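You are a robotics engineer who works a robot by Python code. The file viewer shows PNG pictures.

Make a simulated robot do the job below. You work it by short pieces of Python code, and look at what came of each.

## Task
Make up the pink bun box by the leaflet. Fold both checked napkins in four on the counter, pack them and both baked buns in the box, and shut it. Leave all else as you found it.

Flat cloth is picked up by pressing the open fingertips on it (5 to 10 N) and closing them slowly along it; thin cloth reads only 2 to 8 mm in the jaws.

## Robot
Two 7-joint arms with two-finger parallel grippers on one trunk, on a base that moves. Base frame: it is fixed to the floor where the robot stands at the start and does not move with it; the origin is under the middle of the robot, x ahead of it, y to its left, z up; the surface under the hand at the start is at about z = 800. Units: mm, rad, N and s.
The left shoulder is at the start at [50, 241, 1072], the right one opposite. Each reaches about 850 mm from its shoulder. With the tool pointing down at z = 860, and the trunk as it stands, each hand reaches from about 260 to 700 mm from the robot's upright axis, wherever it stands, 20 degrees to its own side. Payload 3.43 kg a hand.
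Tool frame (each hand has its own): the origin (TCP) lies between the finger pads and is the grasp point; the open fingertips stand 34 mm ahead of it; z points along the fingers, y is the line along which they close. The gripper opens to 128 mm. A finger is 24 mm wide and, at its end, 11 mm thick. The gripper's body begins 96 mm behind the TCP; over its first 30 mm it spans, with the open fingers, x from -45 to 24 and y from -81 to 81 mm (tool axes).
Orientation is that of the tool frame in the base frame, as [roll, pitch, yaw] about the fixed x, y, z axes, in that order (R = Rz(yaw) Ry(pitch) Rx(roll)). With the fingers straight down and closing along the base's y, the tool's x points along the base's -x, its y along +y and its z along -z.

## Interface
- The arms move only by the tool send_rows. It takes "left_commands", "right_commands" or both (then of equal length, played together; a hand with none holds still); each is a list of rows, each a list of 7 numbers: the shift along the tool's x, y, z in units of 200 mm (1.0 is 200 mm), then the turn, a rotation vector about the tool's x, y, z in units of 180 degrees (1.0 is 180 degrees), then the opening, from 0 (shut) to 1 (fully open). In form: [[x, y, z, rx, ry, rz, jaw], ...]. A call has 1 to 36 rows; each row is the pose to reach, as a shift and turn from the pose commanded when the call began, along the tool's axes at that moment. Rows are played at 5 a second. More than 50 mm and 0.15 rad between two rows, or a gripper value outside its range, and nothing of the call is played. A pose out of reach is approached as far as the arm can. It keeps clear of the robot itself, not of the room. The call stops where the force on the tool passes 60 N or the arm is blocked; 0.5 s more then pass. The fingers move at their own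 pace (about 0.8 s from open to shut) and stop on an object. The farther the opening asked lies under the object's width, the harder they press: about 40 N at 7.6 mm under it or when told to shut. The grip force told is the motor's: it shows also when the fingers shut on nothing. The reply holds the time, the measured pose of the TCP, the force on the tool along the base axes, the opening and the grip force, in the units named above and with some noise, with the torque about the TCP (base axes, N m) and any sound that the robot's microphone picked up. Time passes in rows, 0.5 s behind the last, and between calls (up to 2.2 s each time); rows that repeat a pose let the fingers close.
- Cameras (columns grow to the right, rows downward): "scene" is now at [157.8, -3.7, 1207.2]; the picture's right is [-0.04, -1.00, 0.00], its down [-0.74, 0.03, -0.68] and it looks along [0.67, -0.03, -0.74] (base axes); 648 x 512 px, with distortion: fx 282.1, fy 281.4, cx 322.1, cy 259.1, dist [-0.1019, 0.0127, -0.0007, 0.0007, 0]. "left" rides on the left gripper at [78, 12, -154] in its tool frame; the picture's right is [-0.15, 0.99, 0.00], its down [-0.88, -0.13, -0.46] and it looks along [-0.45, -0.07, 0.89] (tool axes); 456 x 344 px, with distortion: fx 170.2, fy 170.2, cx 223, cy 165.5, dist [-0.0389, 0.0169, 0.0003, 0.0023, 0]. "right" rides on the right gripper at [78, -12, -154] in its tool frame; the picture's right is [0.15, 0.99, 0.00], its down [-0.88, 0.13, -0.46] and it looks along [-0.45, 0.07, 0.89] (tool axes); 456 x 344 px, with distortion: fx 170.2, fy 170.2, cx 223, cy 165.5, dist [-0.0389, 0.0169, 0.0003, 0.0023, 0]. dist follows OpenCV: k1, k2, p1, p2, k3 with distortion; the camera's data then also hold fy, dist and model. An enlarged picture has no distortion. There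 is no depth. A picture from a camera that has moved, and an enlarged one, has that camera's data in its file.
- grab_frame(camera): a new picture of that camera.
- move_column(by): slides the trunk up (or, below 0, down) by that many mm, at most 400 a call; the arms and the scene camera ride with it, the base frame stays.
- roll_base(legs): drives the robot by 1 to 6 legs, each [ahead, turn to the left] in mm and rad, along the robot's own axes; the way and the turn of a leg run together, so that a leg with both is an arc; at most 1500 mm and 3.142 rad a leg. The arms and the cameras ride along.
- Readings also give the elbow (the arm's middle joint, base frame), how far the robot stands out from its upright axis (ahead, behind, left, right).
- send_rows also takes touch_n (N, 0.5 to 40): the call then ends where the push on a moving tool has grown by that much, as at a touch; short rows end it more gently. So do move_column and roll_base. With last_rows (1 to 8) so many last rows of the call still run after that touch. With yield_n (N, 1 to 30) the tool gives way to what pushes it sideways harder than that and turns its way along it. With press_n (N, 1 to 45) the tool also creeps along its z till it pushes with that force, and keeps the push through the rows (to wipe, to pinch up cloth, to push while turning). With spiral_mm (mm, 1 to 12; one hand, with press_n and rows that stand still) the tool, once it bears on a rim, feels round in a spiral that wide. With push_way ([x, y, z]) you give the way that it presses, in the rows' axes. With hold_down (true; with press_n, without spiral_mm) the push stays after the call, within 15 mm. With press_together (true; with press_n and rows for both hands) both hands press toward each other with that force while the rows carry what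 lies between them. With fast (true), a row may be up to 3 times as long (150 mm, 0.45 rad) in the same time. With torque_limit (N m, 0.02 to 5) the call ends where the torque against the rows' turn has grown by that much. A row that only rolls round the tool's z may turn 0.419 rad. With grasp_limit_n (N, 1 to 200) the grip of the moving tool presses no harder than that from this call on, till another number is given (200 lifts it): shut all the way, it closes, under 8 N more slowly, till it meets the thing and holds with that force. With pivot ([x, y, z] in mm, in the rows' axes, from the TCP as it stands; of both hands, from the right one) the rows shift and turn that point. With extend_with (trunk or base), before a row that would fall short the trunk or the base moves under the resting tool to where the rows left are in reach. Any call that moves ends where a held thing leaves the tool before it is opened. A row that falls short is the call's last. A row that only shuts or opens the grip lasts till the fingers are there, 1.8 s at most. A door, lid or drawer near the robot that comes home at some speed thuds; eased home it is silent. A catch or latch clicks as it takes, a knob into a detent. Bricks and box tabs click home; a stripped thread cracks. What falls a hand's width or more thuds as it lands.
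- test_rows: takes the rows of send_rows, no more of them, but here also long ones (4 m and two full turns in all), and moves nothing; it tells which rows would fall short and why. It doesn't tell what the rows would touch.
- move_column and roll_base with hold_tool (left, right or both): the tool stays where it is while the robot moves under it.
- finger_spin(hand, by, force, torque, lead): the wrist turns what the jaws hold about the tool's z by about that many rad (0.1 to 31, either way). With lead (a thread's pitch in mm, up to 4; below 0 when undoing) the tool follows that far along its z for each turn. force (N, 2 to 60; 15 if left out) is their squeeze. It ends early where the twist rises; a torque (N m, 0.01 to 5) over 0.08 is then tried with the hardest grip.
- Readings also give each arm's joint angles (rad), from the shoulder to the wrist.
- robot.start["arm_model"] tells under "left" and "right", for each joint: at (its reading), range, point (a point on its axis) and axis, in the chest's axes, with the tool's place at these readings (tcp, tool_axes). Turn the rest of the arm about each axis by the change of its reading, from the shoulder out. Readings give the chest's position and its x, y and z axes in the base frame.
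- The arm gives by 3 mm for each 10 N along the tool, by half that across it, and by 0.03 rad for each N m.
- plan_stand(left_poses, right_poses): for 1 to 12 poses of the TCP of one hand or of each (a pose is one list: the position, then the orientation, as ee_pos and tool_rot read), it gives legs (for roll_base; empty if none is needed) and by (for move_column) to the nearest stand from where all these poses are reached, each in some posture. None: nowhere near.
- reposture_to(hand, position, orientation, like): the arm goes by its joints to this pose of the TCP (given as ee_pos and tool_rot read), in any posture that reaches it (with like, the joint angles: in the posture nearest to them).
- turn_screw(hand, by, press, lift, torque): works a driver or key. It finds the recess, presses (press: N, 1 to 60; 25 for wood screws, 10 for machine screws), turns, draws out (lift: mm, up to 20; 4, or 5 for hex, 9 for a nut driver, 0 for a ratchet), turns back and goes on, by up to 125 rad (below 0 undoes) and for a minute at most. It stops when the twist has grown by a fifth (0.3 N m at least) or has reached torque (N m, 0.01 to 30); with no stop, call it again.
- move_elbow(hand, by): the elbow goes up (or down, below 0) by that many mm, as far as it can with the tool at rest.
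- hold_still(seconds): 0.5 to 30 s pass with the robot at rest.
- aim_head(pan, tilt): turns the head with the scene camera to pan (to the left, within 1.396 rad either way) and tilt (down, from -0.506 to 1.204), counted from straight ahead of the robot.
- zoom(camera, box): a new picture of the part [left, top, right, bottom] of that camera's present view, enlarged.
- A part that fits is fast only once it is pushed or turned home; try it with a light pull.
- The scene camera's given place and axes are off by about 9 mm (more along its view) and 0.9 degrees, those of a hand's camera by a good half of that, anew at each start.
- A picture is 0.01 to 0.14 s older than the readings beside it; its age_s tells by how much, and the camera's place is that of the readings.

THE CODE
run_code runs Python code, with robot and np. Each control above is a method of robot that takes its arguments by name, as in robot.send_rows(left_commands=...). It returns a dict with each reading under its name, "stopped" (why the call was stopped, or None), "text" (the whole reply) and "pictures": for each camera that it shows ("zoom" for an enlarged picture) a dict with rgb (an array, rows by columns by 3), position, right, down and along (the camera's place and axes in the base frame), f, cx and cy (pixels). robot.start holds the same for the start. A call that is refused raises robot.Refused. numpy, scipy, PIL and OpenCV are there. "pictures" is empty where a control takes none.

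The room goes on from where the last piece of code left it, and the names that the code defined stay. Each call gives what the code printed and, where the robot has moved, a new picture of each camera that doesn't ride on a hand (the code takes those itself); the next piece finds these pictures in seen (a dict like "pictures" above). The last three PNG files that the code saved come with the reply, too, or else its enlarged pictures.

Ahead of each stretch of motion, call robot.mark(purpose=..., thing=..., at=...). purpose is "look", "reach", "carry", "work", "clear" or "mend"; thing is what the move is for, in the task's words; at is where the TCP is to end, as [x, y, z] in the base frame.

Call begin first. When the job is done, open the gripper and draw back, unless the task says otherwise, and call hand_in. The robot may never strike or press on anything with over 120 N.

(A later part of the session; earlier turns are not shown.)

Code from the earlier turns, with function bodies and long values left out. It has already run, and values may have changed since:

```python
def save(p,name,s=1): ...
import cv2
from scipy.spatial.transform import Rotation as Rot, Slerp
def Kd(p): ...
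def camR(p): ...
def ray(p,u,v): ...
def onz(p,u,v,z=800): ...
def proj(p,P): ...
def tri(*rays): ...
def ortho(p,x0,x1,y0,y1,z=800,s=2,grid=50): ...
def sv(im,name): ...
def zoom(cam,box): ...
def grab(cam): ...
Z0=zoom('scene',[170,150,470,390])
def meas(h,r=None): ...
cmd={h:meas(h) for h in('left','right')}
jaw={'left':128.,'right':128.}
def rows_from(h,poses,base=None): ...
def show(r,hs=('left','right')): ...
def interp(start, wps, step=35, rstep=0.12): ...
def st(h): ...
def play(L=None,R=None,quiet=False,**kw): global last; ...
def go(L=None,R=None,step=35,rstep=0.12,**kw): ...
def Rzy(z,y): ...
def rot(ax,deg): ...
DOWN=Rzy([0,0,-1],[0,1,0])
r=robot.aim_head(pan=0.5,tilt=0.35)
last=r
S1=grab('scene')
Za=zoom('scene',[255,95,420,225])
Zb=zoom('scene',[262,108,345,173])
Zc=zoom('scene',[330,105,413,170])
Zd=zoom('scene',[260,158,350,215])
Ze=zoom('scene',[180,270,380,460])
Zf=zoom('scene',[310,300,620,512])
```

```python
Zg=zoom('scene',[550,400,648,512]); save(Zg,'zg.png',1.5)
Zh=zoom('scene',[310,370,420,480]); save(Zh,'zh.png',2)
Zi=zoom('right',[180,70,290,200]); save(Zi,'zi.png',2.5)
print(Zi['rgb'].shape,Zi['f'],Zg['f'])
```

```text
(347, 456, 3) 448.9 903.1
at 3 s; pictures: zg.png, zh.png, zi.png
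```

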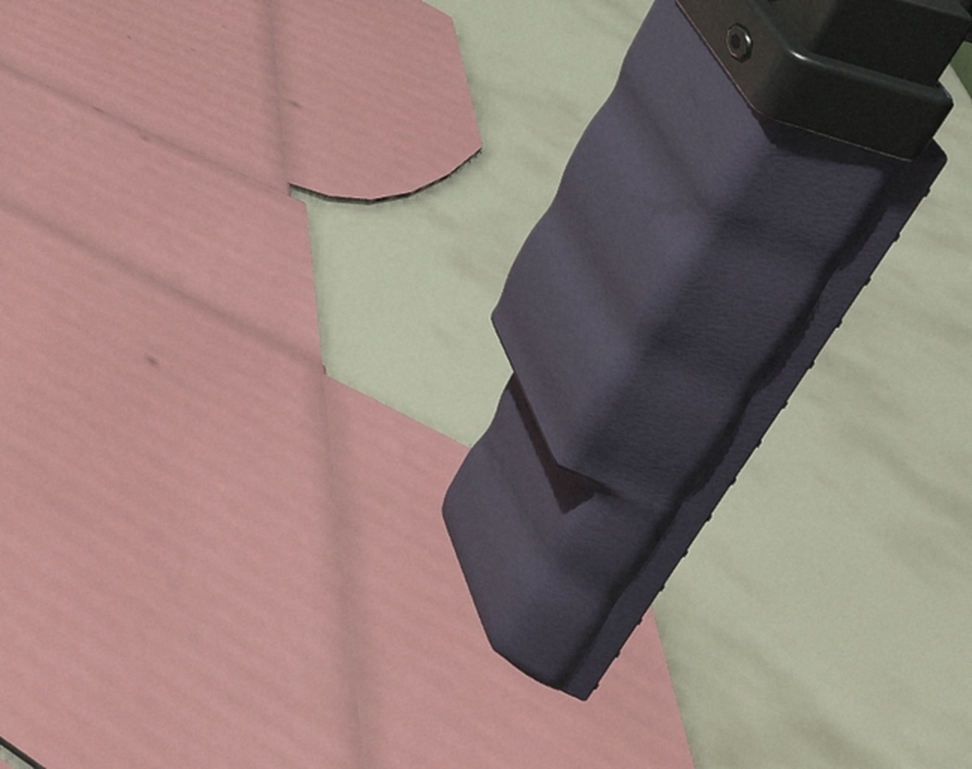

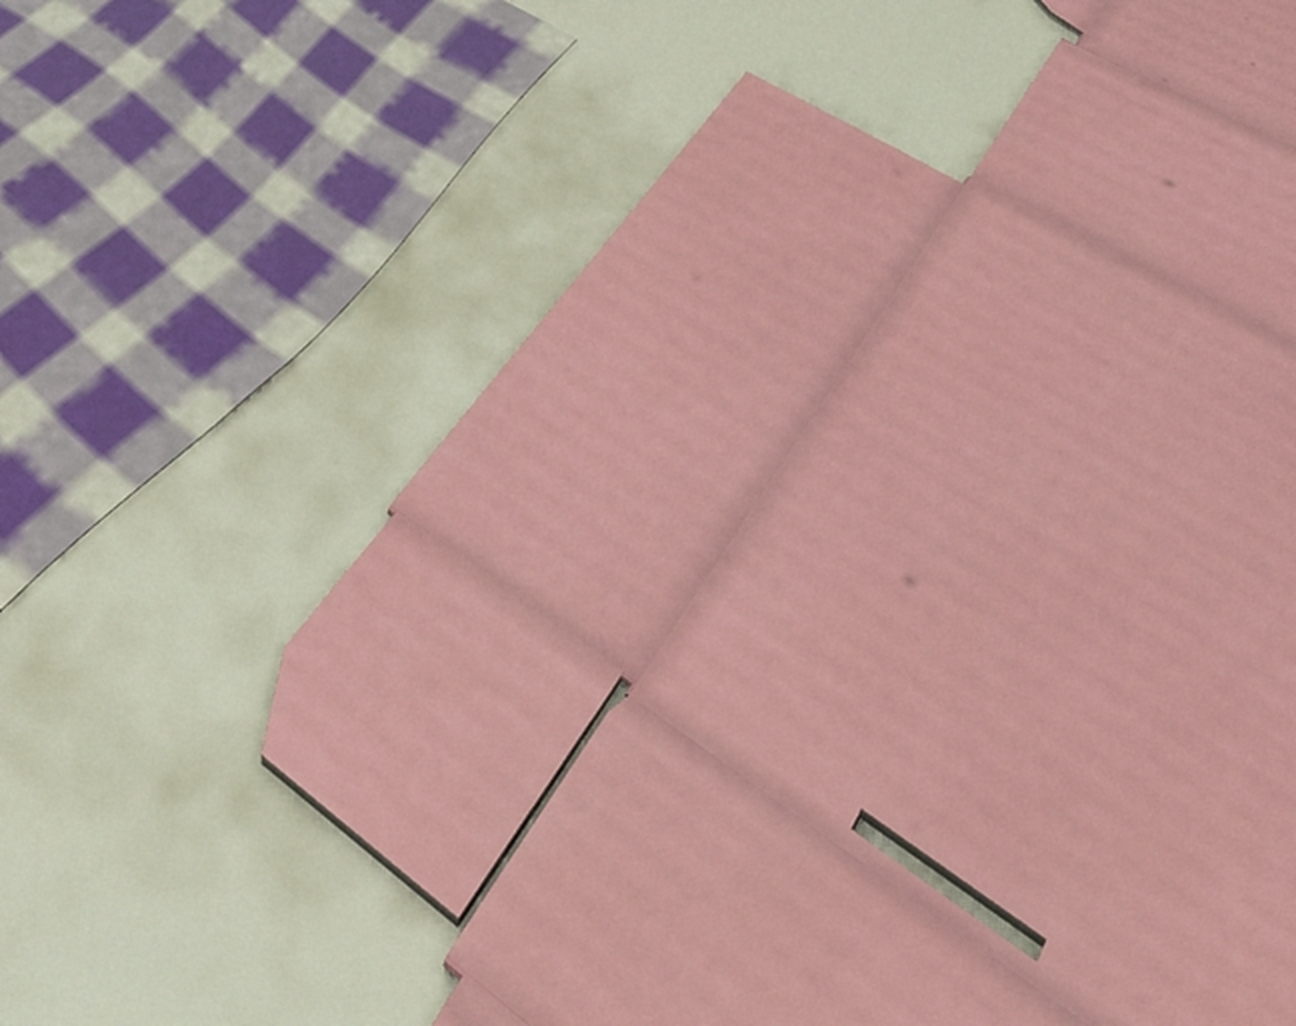

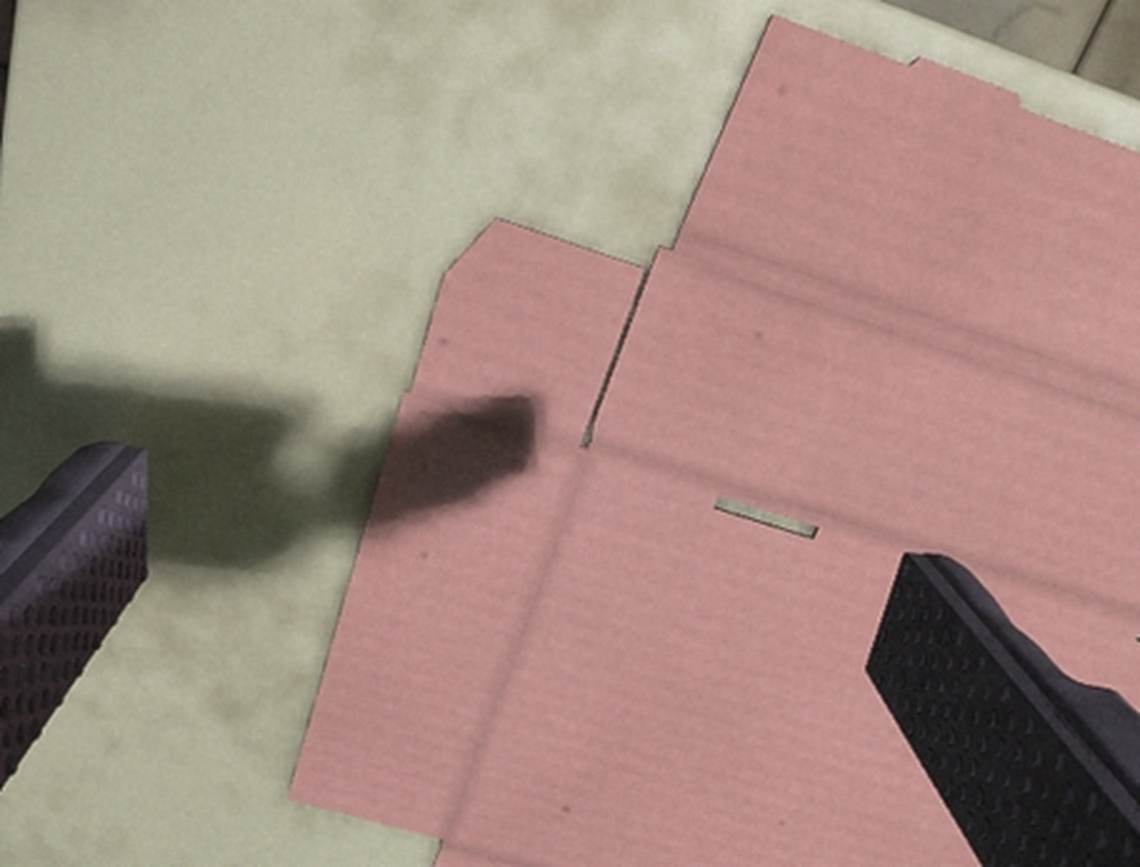

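```python
Zj=zoom('right',[280,90,420,220]); save(Zj,'zj.png',2.5)
L1=grab('left'); save(L1,'l1.png',2.5)
Zk=zoom('left',[50,110,210,240]); save(Zk,'zk.png',2.5)
```

```text
at 3 s; pictures: zj.png, l1.png, zk.png
```

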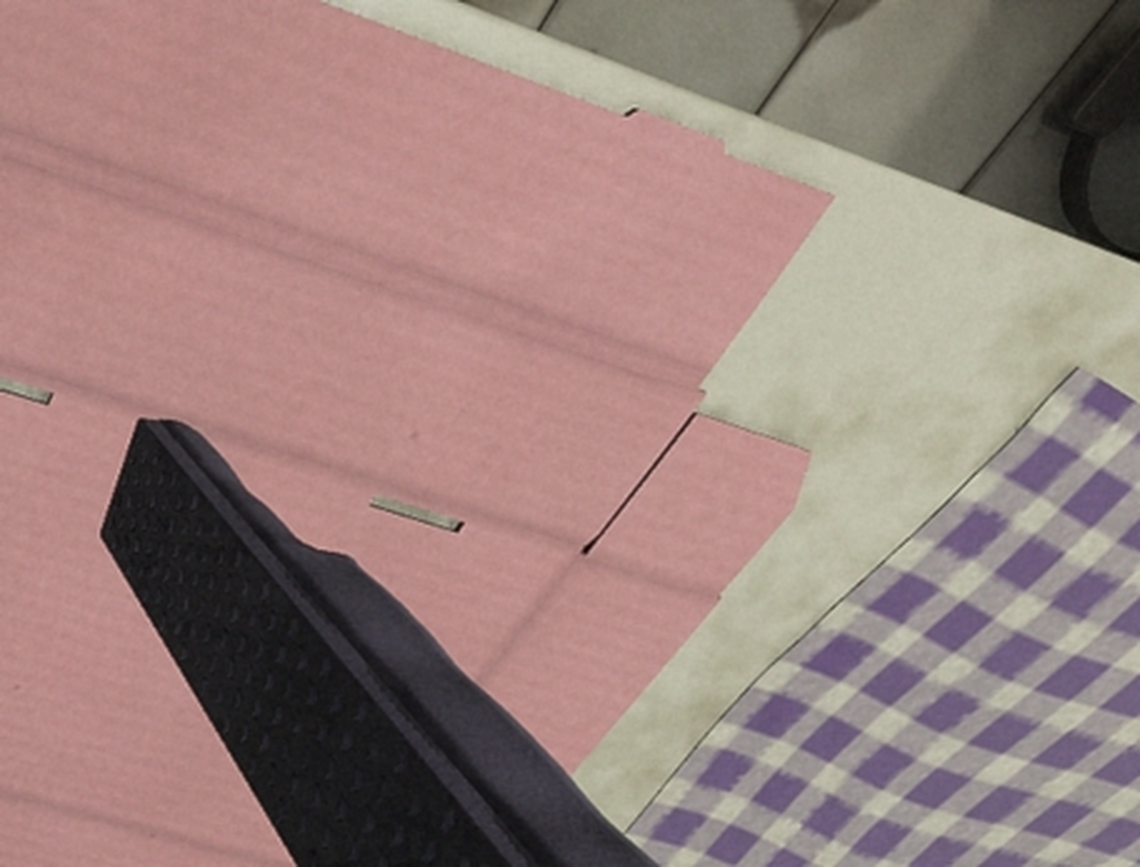

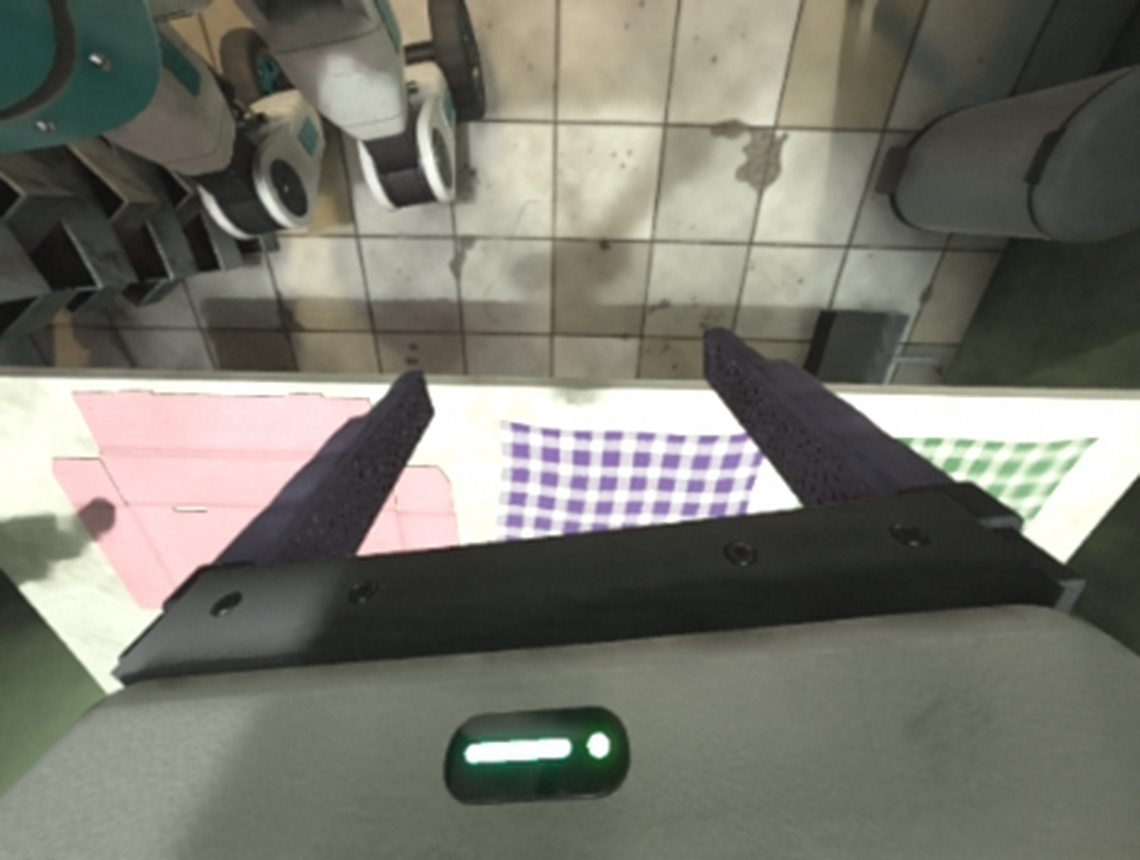

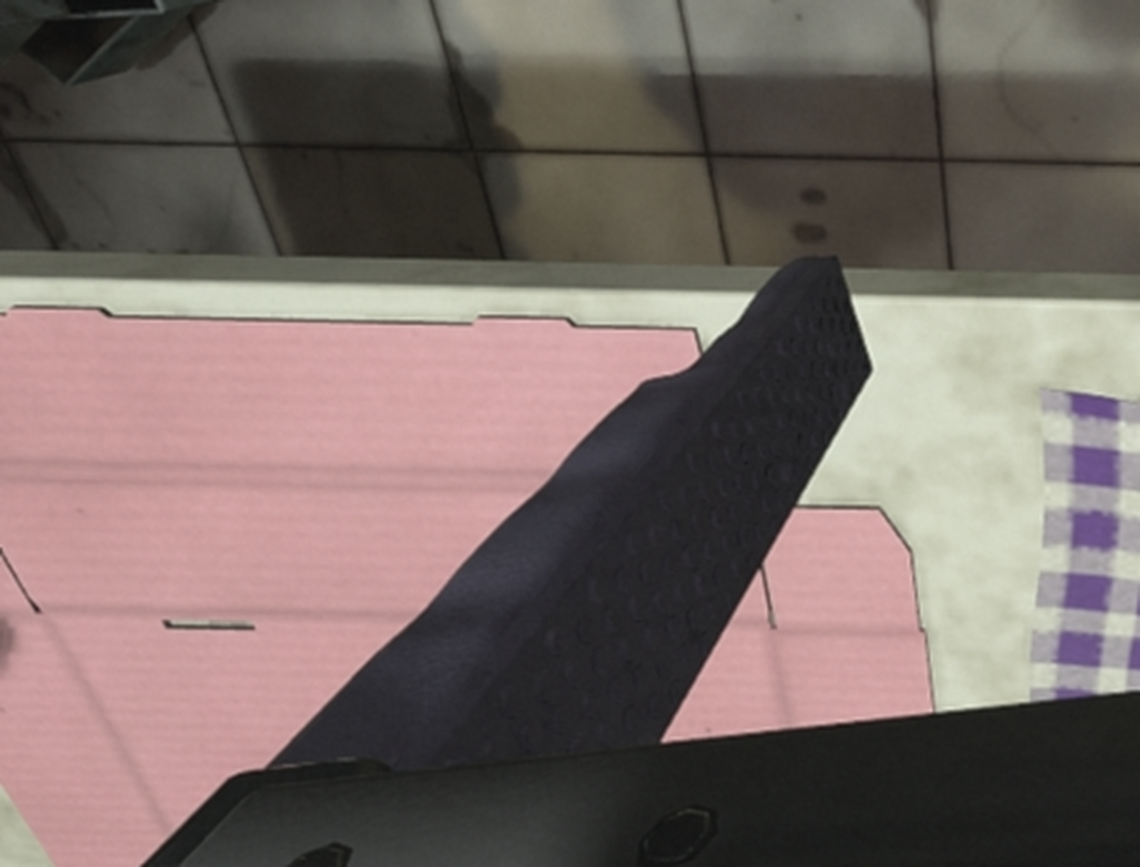

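```python
from scipy.optimize import least_squares
obs=[]
def add(cam,p,s,d):
    for k,(U,V) in d.items(): obs.append((cam,p,k,(U+.5)/s-.5,(V+.5)/s-.5))
add('scene',Z0,2,dict(IR=(961,961),IL=(205,859),ER1=(1099,788),ER2=(1118,746),ER0=(974,773),CR=(965,651),CL=(303,580),EL1=(148,677),EL0=(254,688),SRb=(1069,397),sRl=(768,617),sRr=(851,626),TL=(551,89),TR=(903,110),rp1=(987,436),lp0=(470,868)))
add('scene',Zf,2,dict(IL=(33,873),EL1=(41,620),EL0=(123,688),CL=(194,588),SLb=(247,331),sRl=(715,940),sLl=(295,644),sLr=(373,698),TL=(505,177),TR=(909,316)))
add('right',Zi,2.5,dict(IR=(772,16),ER1=(497,218),ER2=(445,272),ER0=(644,268),CR=(586,446),SRb=(291,798),sRr=(715,508),sRl=(814,538),rp3=(148,448),rp4=(147,577),rp1=(906,554),rp2=(866,667)))
add('right',Zj,2.5,dict(IL=(834,196),EL1=(810,451),EL0=(696,413),CL=(585,552),sLl=(459,532),sLr=(369,504),P0=(1078,367)))
add('left',Zk,2.5,dict(IL=(696,329),EL1=(879,508),CL=(774,628),CR=(38,611),sRr=(166,628),sRl=(255,629),P0=(1042,388),lp3=(835,257),lp4=(872,369)))
add('scene',Ze,2,dict(P0=(619,968),EL1=(871,962),CL=(1092,916),SLb=(1167,545)))
add('scene',Zg,1.5,dict(rp1=(587,700)))
add('left',L1,2.5,dict(IR=(73,392),ER1=(54,458),lp1=(705,334),lp2=(705,375)))
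def tp(h,v,r=None):
    p,R_=meas(h,r); return p+R_@np.array(v,float)
known=dict(rp1=tp('right',[12,64,34]),rp2=tp('right',[-12,64,34]),rp3=tp('right',[12,-64,34]),rp4=tp('right',[-12,-64,34]),
 lp0=tp('left',[12,-64,34],robot.start),lp3=tp('left',[12,-64,34]),lp4=tp('left',[-12,-64,34]),lp1=tp('left',[12,64,34]),lp2=tp('left',[-12,64,34]))
CAL={c:np.zeros(6) for c in('scene','left','right')}
def fix(p,cam,c=None):
    c=CAL[cam] if c is None else c
    q=dict(p);R_=camR(p);q['position']=np.array(p['position'])+R_@c[:3]
    R2=R_@Rot.from_rotvec(np.radians(c[3:])).as_matrix()
    q['right'],q['down'],q['along']=R2.T; return q
def BA(obs,known,zprior=(802,10)):
    names=sorted({o[2] for o in obs if o[2] not in known})
    x0=[0]*18+[802]
    for n in names:
        o=[o for o in obs if o[2]==n][0]; x0+=list(onz(o[1],o[3],o[4],802))
    def f(x):
        C=dict(scene=x[:6],left=x[6:12],right=x[12:18]);res=[]
        P={n:x[19+3*i:22+3*i] for i,n in enumerate(names)};P.update(known)
        for cam,p,k,u,v in obs:
            q=fix(p,cam,C[cam]);uv=proj(q,P[k])[0];d=np.linalg.norm(P[k]-q['position'])
            sig=np.hypot(1.0,p['f']*0.5/d)
            res+=list((uv-[u,v])/sig)
        for c in C:
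            s=1 if c=='scene' else .6
            res+=list(C[c][:3]/(6*s))+list(C[c][3:]/(.6*s))
        for n in names: res.append((P[n][2]-x[18]+(1.5 if n[0]=='P' else 0))/(1.0 if n[0] in 'Cs' else 3))
        res.append((x[18]-zprior[0])/zprior[1])
        return np.array(res)
    s=least_squares(f,np.array(x0,float),loss='soft_l1');x=s.x
    CAL.update(scene=x[:6],left=x[6:12],right=x[12:18])
    r=f(x)
    print({k:np.round(v,2).tolist() for k,v in CAL.items()},'z',x[18],'rms',np.sqrt(np.mean(r**2)))
    print([(o[0][0],o[2],np.round(r[2*i:2*i+2],1).tolist()) for i,o in enumerate(obs) if np.abs(r[2*i:2*i+2]).max()>1.5])
    return {n:x[19+3*i:22+3*i] for i,n in enumerate(names)}
PT=BA(obs,known)
for k,v in PT.items(): print(k,v)
```

```text
{'scene': [3.94, -10.95, -5.75, 0.5, -0.45, 0.07], 'left': [0.05, 2.51, 6.2, -0.26, -0.59, 0.02], 'right': [-3.84, -2.26, 9.25, 0.01, -0.43, 0.26]} z 801.5500826635567 rms 0.5544714649409292
[('s', 'rp1', [1.5, -0.4]), ('l', 'lp1', [-0.5, -2.0])]
CL [485.1 145.3 801.4]
CR [ 434.4 -147.2  801.7]
EL0 [428.4 156.9 800.6]
EL1 [436.1 203.3 800.9]
ER0 [ 377.3 -138.8  801. ]
ER1 [ 369.  -185.9  801.1]
ER2 [ 386.6 -199.2  801.6]
IL [353.5 160.3 800.6]
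IR [ 305.8 -117.5  800.2]
P0 [395.  275.2 799.9]
SLb [660.2 175.7 801.6]
SRb [ 587.  -234.9  803.7]
TL [923.1  44.8 801.7]
TR [ 882.7 -202.7  801.5]
sLl [483.   95.3 801.6]
sLr [477.1  59.2 801.5]
sRl [455.5 -64.6 801.7]
sRr [ 449.7 -100.3  801.7]
at 3 s; pictures: none, as the robot has not moved
```

```python
BO=(PT['CL']+PT['CR'])/2; BO[2]=800
dv=PT['CL']-PT['CR']; BA_=np.arctan2(-dv[0],dv[1]); print(BO,np.degrees(BA_))
def BR(): return rot([0,0,1],np.degrees(BA_))
def B(u,v,z=0): return BO+BR()@np.array([u,v,z],float)
def toB(P): return BR().T@(np.array(P,float)-BO)
def orthoB(p,u0,u1,v0,v1,z=1.5,s=2,grid=50):
    xs=np.arange(u1,u0,-1/s); ys=np.arange(v1,v0,-1/s)
    X,Y=np.meshgrid(xs,ys,indexing='ij')
    P=np.c_[X.ravel(),Y.ravel(),np.full(X.size,z)]@BR().T+BO
    uv=proj(p,P).reshape(X.shape+(2,)).astype(np.float32)
    im=cv2.remap(np.ascontiguousarray(p['rgb']),uv[...,0],uv[...,1],cv2.INTER_CUBIC)
    for x in range(int(np.ceil(u0/grid))*grid,int(u1)+1,grid):
        r=int(round((u1-x)*s)); cv2.putText(im,str(x),(2,r+4),0,0.4,(255,255,0),1)
        for y in range(int(np.ceil(v0/grid))*grid,int(v1)+1,grid):
            c=int(round((v1-y)*s)); cv2.drawMarker(im,(c,r),(0,0,255),0,7,1)
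    for y in range(int(np.ceil(v0/grid))*grid,int(v1)+1,grid):
        c=int(round((v1-y)*s)); cv2.putText(im,str(y),(c-12,12),0,0.4,(255,255,0),1)
    return im
for k,v in PT.items(): print(k,toB(v))
sv(orthoB(fix(Zf,'scene'),-170,480,-250,250,s=2),'o0.png')
sv(orthoB(fix(Z0,'scene'),-170,480,-250,250,s=2),'o1.png')
sv(orthoB(fix(S1,'scene'),-200,500,-400,1000,s=1),'o2.png')
```

```text
[459.8  -0.9 800. ] -9.836601229433992
CL [ -0.  148.4   1.4]
CR [   0.  -148.4    1.7]
EL0 [-57.9 150.2   0.6]
EL1 [-58.3 197.2   0.9]
ER0 [ -57.7 -150.     1. ]
ER1 [ -57.8 -197.7    1.1]
ER2 [ -38.2 -207.8    1.6]
IL [-132.3  140.7    0.6]
IR [-131.8 -141.1    0.2]
P0 [-111.   261.    -0.1]
SLb [167.3 208.3   1.6]
SRb [ 165.3 -208.8    3.7]
TL [448.7 124.2   1.7]
TR [ 451.1 -126.6    1.5]
sLl [ 6.4 98.8  1.6]
sLr [ 6.8 62.2  1.5]
sRl [  6.6 -63.4   1.7]
sRr [  7.  -99.6   1.7]
at 3 s; pictures: o0.png, o1.png, o2.png
```

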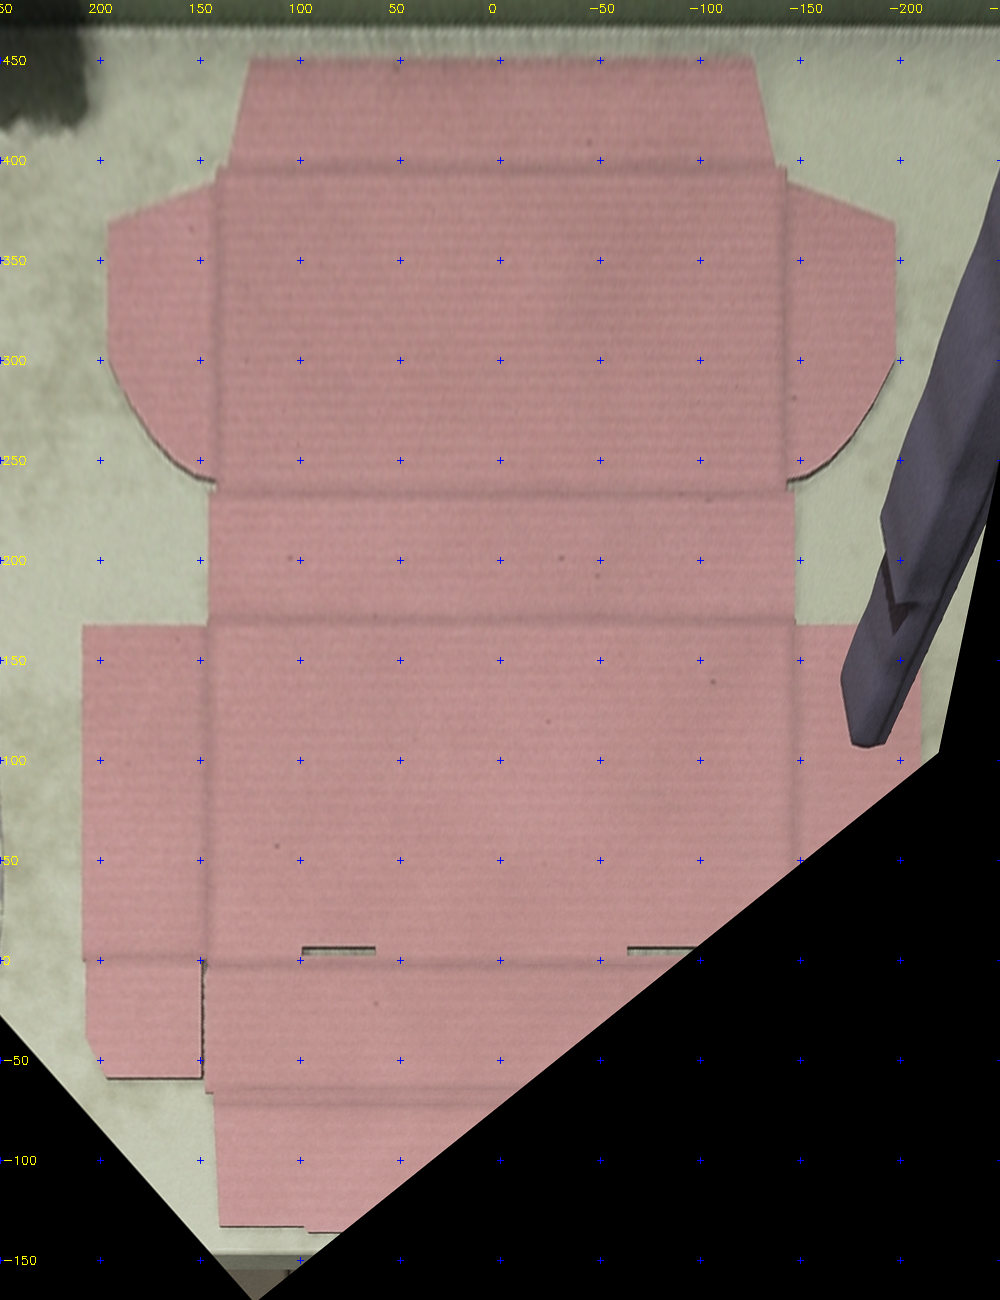

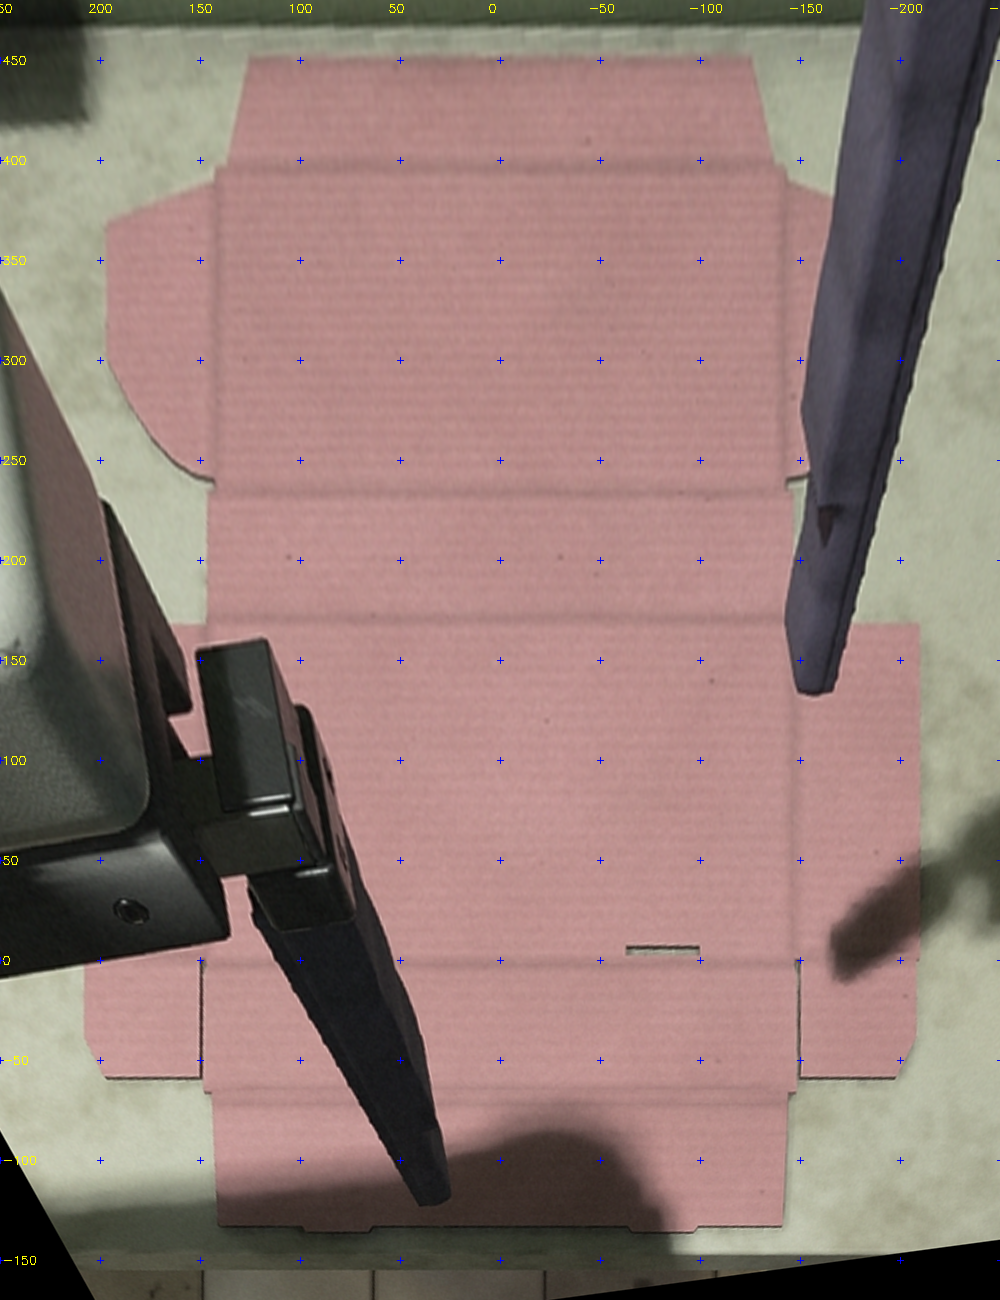

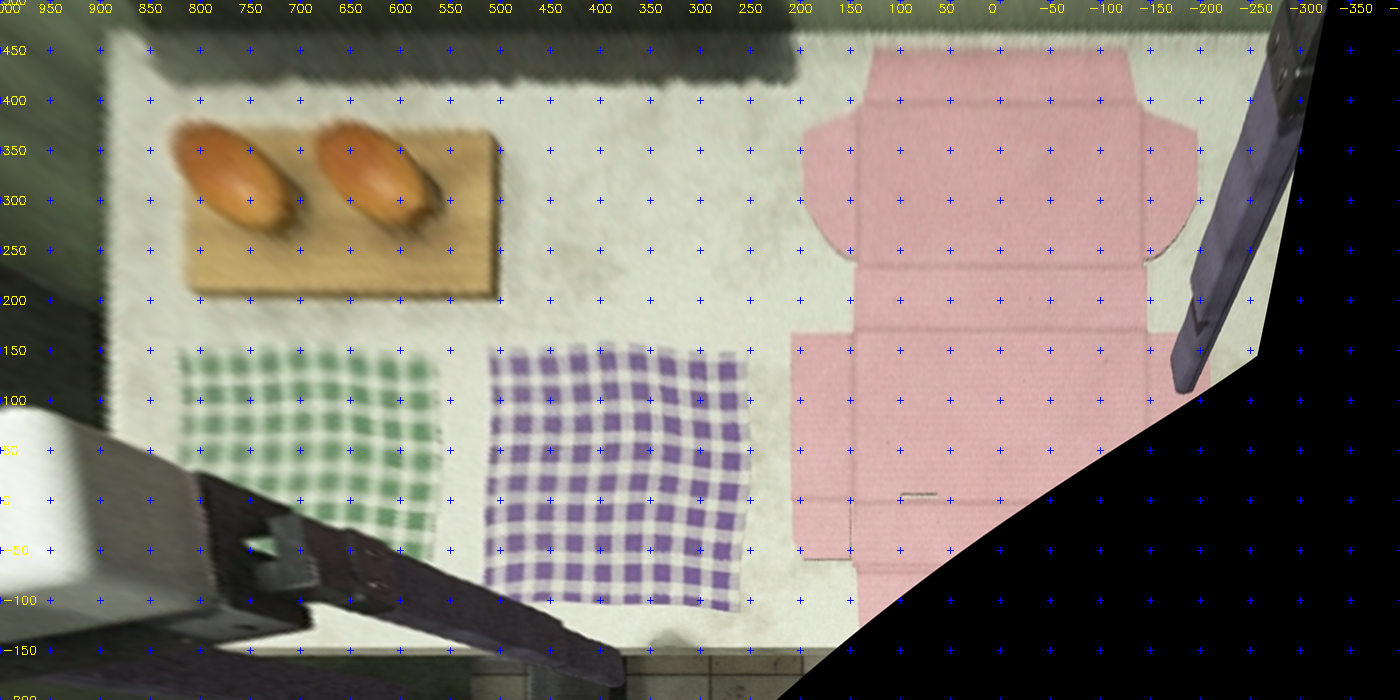

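```python
def RB(z,y): return BR()@Rzy(z,y)
def at(P,R_,t): return np.array(P,float)-R_@np.array(t,float)
def sd(a): return np.sin(np.radians(a))
def cd(a): return np.cos(np.radians(a))
def test(L=None,R=None):
    a={}
    if L: a['left_commands']=rows_from('left',L)
    if R: a['right_commands']=rows_from('right',R)
    if L and R:
        n=max(len(L),len(R))
        for k in a: a[k]+=[a[k][-1]]*(n-len(a[k]))
    r=robot.test_rows(**a); print(r['text']); return r
Rhold=RB([0,sd(15),-cd(15)],[0,1,0])
Rl=RB([0,-sd(1.8),-cd(1.8)],[0,1,0])
pR=at(B(85,-60,14),Rhold,[0,-11,34]); pL=at(B(85,216,12),Rl,[0,64,34])
test(L=[(pL,Rl,128),(at(B(85,105,35),Rl,[0,15,34]),Rl,30)],R=[(pR,Rhold,0)])
```

```text
every row is in reach
at 3 s; pictures: scene
```

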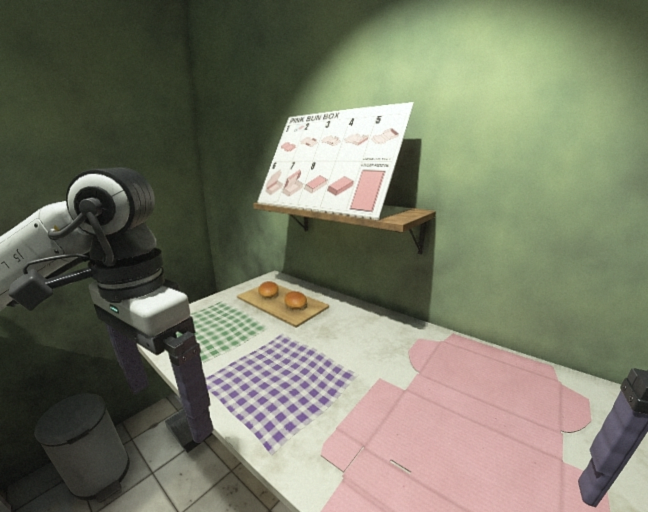

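```python
from scipy.interpolate import PchipInterpolator
from scipy.spatial.transform import RotationSpline
def flow(start,wps,step=42,rstep=0.13,n=None):
    W=[start]+[(np.array(w[0],float),w[1],w[2]) for w in wps]
    c=[0]
    for a,b in zip(W,W[1:]):
        c.append(c[-1]+max(np.linalg.norm(a[0]-b[0])/step,np.linalg.norm(Rot.from_matrix(a[1].T@b[1]).as_rotvec())/rstep,abs(a[2]-b[2])/40,0.05))
    fp=PchipInterpolator(c,np.array([np.r_[w[0],w[2]] for w in W])); fr=Slerp(c,Rot.from_matrix([w[1] for w in W]))
    N=n or int(np.ceil(c[-1]))+1
    while True:
        sp=np.ones(N); 
        if N>3: sp[0]=.55; sp[-1]=.4
        ts=np.minimum(np.cumsum(sp)/sp.sum()*c[-1],c[-1])
        out=[(fp(t)[:3],fr(t).as_matrix(),float(fp(t)[3])) for t in ts]
        ok=all(np.linalg.norm(a[0]-b[0])<49 and np.linalg.norm(Rot.from_matrix(a[1].T@b[1]).as_rotvec())<0.147 for a,b in zip([start]+out,out))
        if ok: return out
        N+=1
def fly(L=None,R=None,step=42,rstep=0.13,**kw):
    a=flow(st('left'),L,step,rstep) if L else None; b=flow(st('right'),R,step,rstep) if R else None
    if a and b:
        n=max(len(a),len(b)); a=flow(st('left'),L,step,rstep,n); b=flow(st('right'),R,step,rstep,n)
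    return play(a,b,**kw)
def up(p,dz): return np.array(p,float)+[0,0,dz]
def head(pan,tilt):
    global last
    last=robot.aim_head(pan=pan,tilt=tilt)
robot.mark(purpose='look',thing='pink bun box')
head(-0.05,0.83)
robot.mark(purpose='reach',thing='left side wall of the box',at=list(pL))
fly(L=[(up(pL,60)+[-25,15,0],Rl,128),(pL,Rl,128)],R=[(up(pR,50)+[-10,-5,0],Rhold,0),(pR,Rhold,0)])
def shot(cam,name=None,s=2,box=None):
    p=zoom(cam,box) if box is not None else grab(cam)
    if name: save(p,name,s)
    return p
L2=shot('left','l.png',2.5); R2=shot('right','r.png',2.5)
```

```text
t 7.7 stopped: None
  left [569.2 134.8 847.5] [-178.2   -0.2  170.4] F [0.1, 1.5, 2.5] T [-0.29, 0.01, 0.13] w 128.0 g 0.1 q [1.6, 0.39, -1.58, 1.17, -1.52, 1.57, -2.52] el [345.0, 339.0, 1079.0]
  right [533.5 -72.4 849.8] [165.2   0.  170.1] F [1.3, 0.2, 1.2] T [-0.16, 0.23, -0.09] w 0.0 g 31.0 q [1.73, 0.46, -1.8, 1.44, -1.28, 1.21, -2.05] el [333.0, -362.0, 1114.0]
  > left joints allow a turn about the tool's z of: [0.349, -5.585]
  > right joints allow a turn about the tool's z of: [5.411, -0.873]
at 8 s; pictures: scene, l.png, r.png
```

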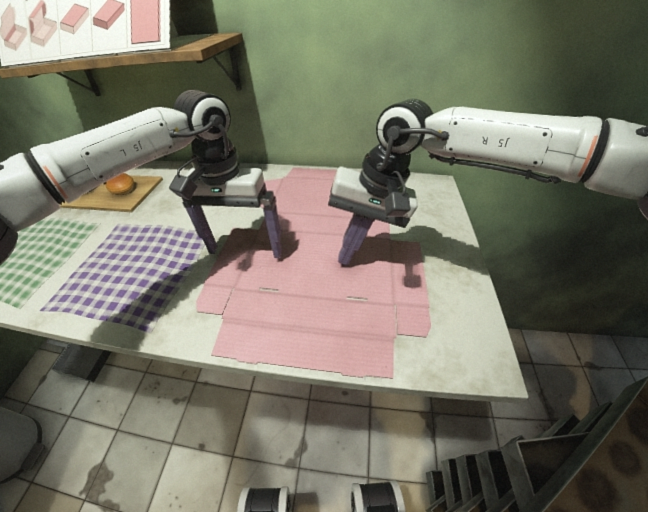

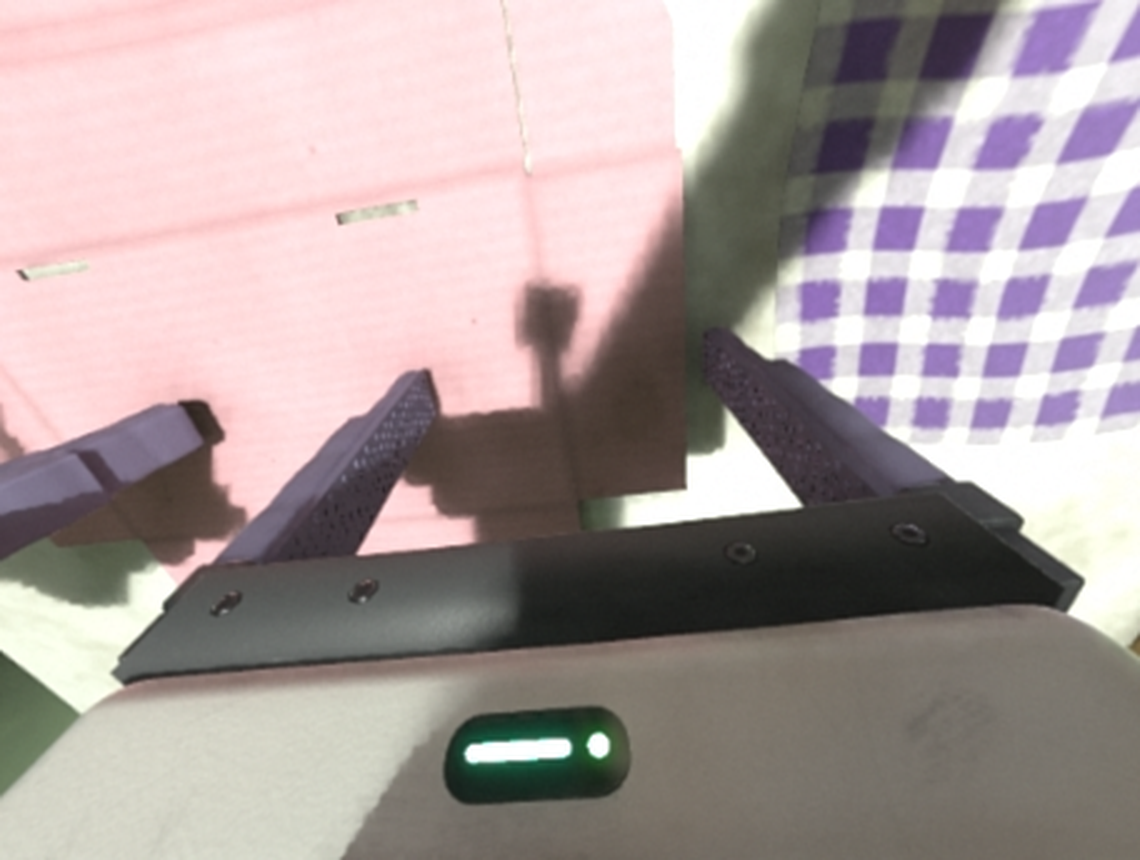

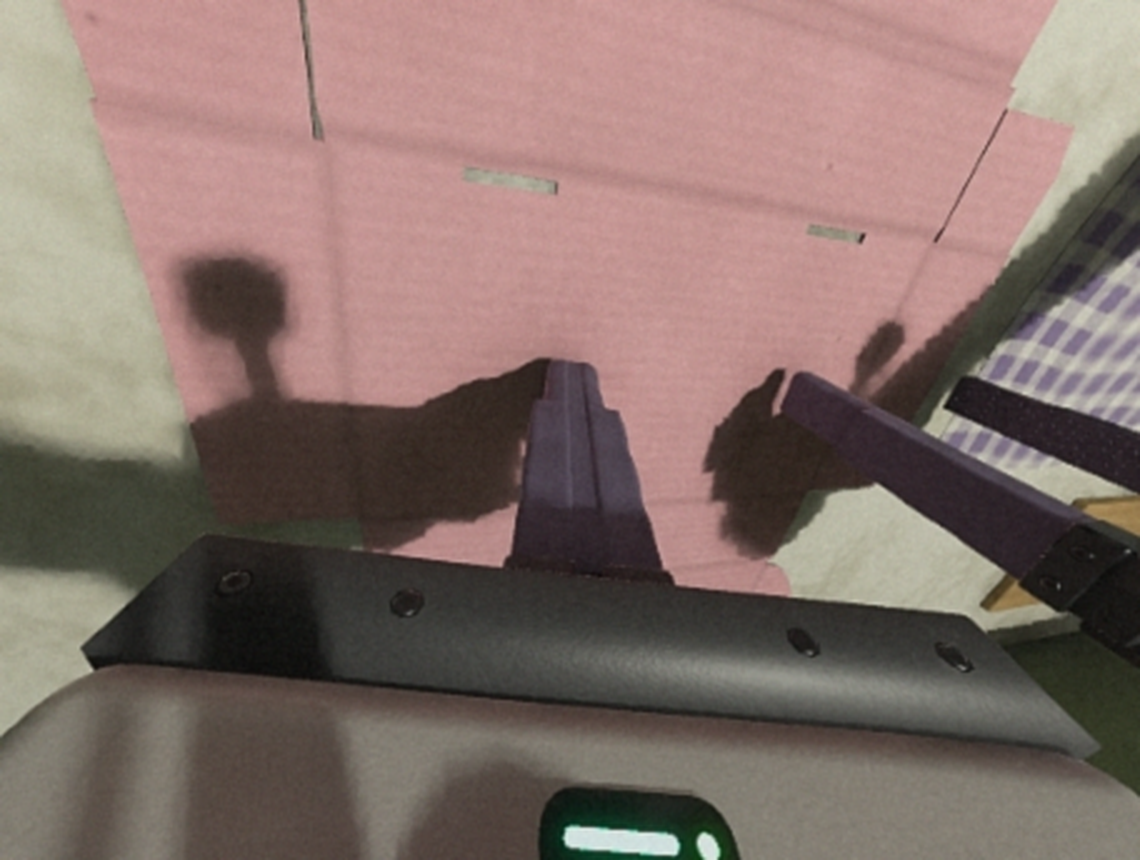

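```python
add('left',L2,2.5,dict(CL=(529,174),sLl=(419,209),sLr=(338,224),sRr=(22,280),sRl=(89,270),SLb=(686,488),SLf=(682,149)))
add('right',R2,2.5,dict(CR=(319,139),sRr=(463,179),sRl=(557,194),sLr=(807,236),sLl=(863,244),CL=(936,242),EL0=(1007,111),EL1=(1074,128),SRb=(216,524),SRf=(90,99),lq1=(961,377),lq2=(945,405)))
add('right',Zi,2.5,dict(SRf=(403,393))); add('scene',Zh,2,dict(SLf=(389,511),CL=(622,680),sLl=(861,810),sLr=(1046,939),SLb=(746,72),EL1=(262,756)))
add('right',Zj,2.5,dict(SLf=(722,598))); add('scene',Z0,2,dict(SRf=(1110,667)))
known.update(lq1=tp('left',[12,64,34]),lq2=tp('left',[-12,64,34]))
PT=BA(obs,known)
for k,v in PT.items(): print(k,toB(v))
robot.mark(purpose='work',thing='hold the box base down',at=list(up(pR,-13)))
p,R_=cmd['right']
r=play(R=[(up(p,-d),R_,0) for d in(4,8,10,12,14,16,18,20)],touch_n=6)
print('tip',toB(tp('right',[0,-11,34])))
```

```text
{'scene': [3.96, -10.17, -6.32, 0.67, -0.47, 0.06], 'left': [-0.47, 2.52, 5.65, -0.3, -0.45, -0.01], 'right': [-3.81, -3.12, 8.52, -0.23, -0.5, 0.22]} z 801.0803791025264 rms 0.5469339899609557
[('r', 'rp4', [1.5, 0.6]), ('l', 'lp1', [-0.6, -2.0]), ('r', 'lq1', [1.6, -1.0])]
CL [  1.  149.1   0.9]
CR [   1.4 -148.5    1. ]
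EL0 [-57.1 150.8   0.2]
EL1 [-57.6 197.6   0.8]
ER0 [ -57.  -150.1    0.6]
ER1 [ -57.  -197.9    0.5]
ER2 [ -37.5 -208.1    1.3]
IL [-131.8  141.1    0.3]
IR [-131.2 -141.2   -0.4]
P0 [-110.5  261.5   -0.3]
SLb [168.2 209.2   1.7]
SLf [  1.4 209.4   0.7]
SRb [ 166.  -209.1    4.4]
SRf [   2.  -210.1    0.1]
TL [452.6 125.3   1.3]
TR [ 454.6 -126.6    1.2]
sLl [ 7.5 99.6  1.1]
sLr [ 7.7 62.7  1.2]
sRl [  7.6 -63.2   1.3]
sRr [  7.9 -99.6   1.2]
  [resync right err 8.7 mm 0.004 rad]
t 9.7 stopped: stopped in row 7 (right hand): the force on the tool changed by as much as was asked; the commanded pose now lies on the row's line, as far along as the tool got
  right [533.5 -72.5 838.4] [165.2   0.  170. ] F [1.2, -0.7, 2.3] T [-0.04, 0.26, 0.11] w 0.0 g 31.0 q [1.71, 0.46, -1.8, 1.44, -1.3, 1.19, -2.05] el [334.0, -362.0, 1108.0]
  > right joints allow a turn about the tool's z of: [5.411, -0.873]
  > stopped in row 7 (right hand): the force on the tool changed by as much as was asked; the commanded pose now lies on the row's line, as far along as the tool got
tip [ 84.9 -59.9   2.7]
at 10 s; pictures: scene
```

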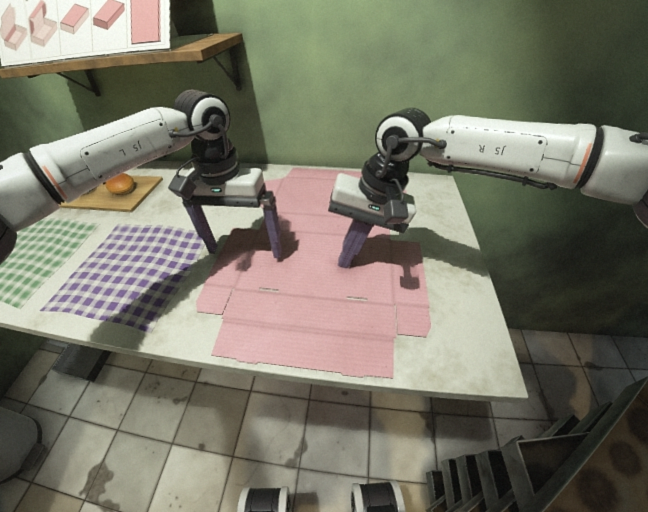

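```python
p,R_=cmd['right']
r=play(R=[(p,R_,0)]*3,press_n=12,hold_down=True)
print('tip',toB(tp('right',[0,-11,34])))
robot.mark(purpose='reach',thing='left side wall of the box',at=list(at(B(85,213,0),Rl,[0,64,34])))
r=play(L=[(at(B(85,213,z),Rl,[0,64,34]),Rl,128) for z in(7,3,1,-1,-2,-3,-4,-5)],touch_n=5)
show(r,['right'])
for t in([12,64,34],[-12,64,34],[0,75,34],[0,-64,34]): print(t,toB(tp('left',t)))
Zs=shot('scene','z.png',1.5,[190,215,300,290])
```

```text
[resync right err 0.9 mm 0.002 rad]
t 10.6 stopped: None
  right [533.5 -72.3 837.5] [165.2   0.1 170. ] F [-1.0, -3.8, 10.4] T [-0.11, 0.15, 0.08] w 0.0 g 30.8 q [1.71, 0.46, -1.8, 1.44, -1.3, 1.19, -2.05] el [334.0, -361.0, 1107.9]
  > right joints allow a turn about the tool's z of: [5.411, -0.873]
tip [ 84.9 -59.7   1.8]
  [resync left err 5.2 mm 0.006 rad]
t 12.8 stopped: stopped in row 8 (left hand): the force on the tool changed by as much as was asked; the commanded pose now lies on the row's line, as far along as the tool got
  left [568.5 131.6 836.1] [-178.5    0.1  170. ] F [-3.3, 0.1, 1.9] T [0.02, -0.49, 0.22] w 127.8 g 0.1 q [1.58, 0.38, -1.58, 1.17, -1.54, 1.55, -2.52] el [345.0, 337.0, 1074.0]
  > left joints allow a turn about the tool's z of: [0.349, -5.585]
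  > stopped in row 8 (left hand): the force on the tool changed by as much as was asked; the commanded pose now lies on the row's line, as far along as the tool got
t 12.8 stopped: stopped in row 8 (left hand): the force on the tool changed by as much as was asked; the commanded pose now lies on the row's line, as far along as the tool got
  right [533.5 -72.2 837.3] [165.2   0.2 170. ] F [-1.2, -3.7, 11.5] T [-0.11, 0.16, 0.06] w 0.0 g 31.1 q [1.71, 0.46, -1.8, 1.44, -1.31, 1.19, -2.05] el [334.0, -361.0, 1107.9]
  > left joints allow a turn about the tool's z of: [0.349, -5.585]
  > stopped in row 8 (left hand): the force on the tool changed by as much as was asked; the commanded pose now lies on the row's line, as far along as the tool got
[12, 64, 34] [ 72.7 212.3   0.4]
[-12, 64, 34] [ 96.7 212.2   0.4]
[0, 75, 34] [ 84.8 223.2   0.1]
[0, -64, 34] [84.4 84.3  3.8]
at 13 s; pictures: scene, z.png
```

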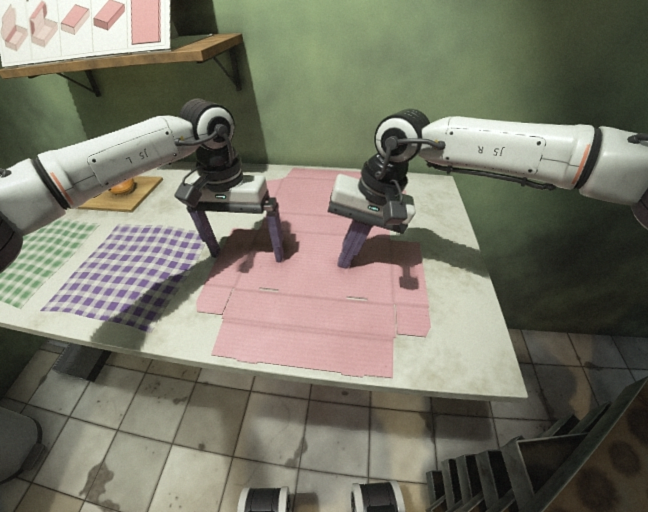

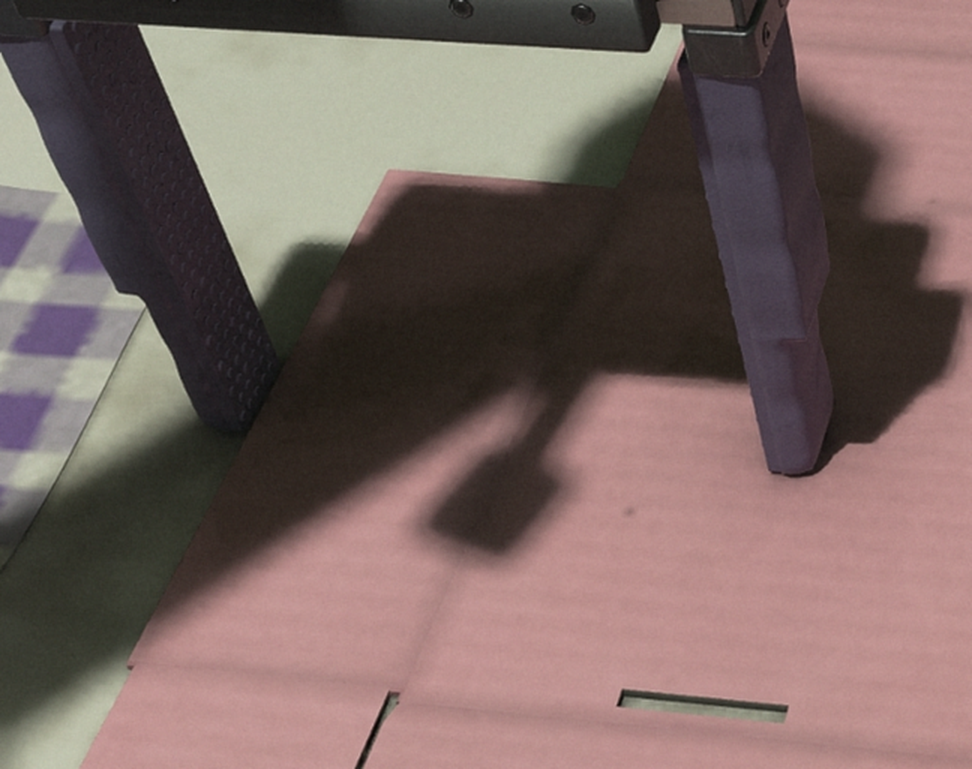

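```python
def FB(h,r=None): return BR().T@np.array((r or last)[h+'_force'])
robot.mark(purpose='work',thing='fold up the left side wall',at=list(at(B(85,207.5,0.4),Rl,[0,64,34])))
r=play(L=[(at(B(84.7,v,0.5),Rl,[0,64,34]),Rl,128) for v in(210,208.5,207.5)])
print(toB(tp('left',[0,64,34])),FB('left'),FB('right'))
```

```text
t 13.6 stopped: None
  left [567.9 129.4 836.2] [-178.5   -0.2  170.1] F [-0.3, 5.9, 3.7] T [-0.21, -0.27, 0.08] w 128.0 g 0.9 q [1.58, 0.37, -1.58, 1.17, -1.54, 1.55, -2.52] el [346.0, 335.0, 1074.0]
  > left joints allow a turn about the tool's z of: [0.349, -5.585]
[ 84.2 210.    0.5] [-1.3  5.8  3.7] [-0.4 -4.5 11.8]
at 14 s; pictures: scene
```

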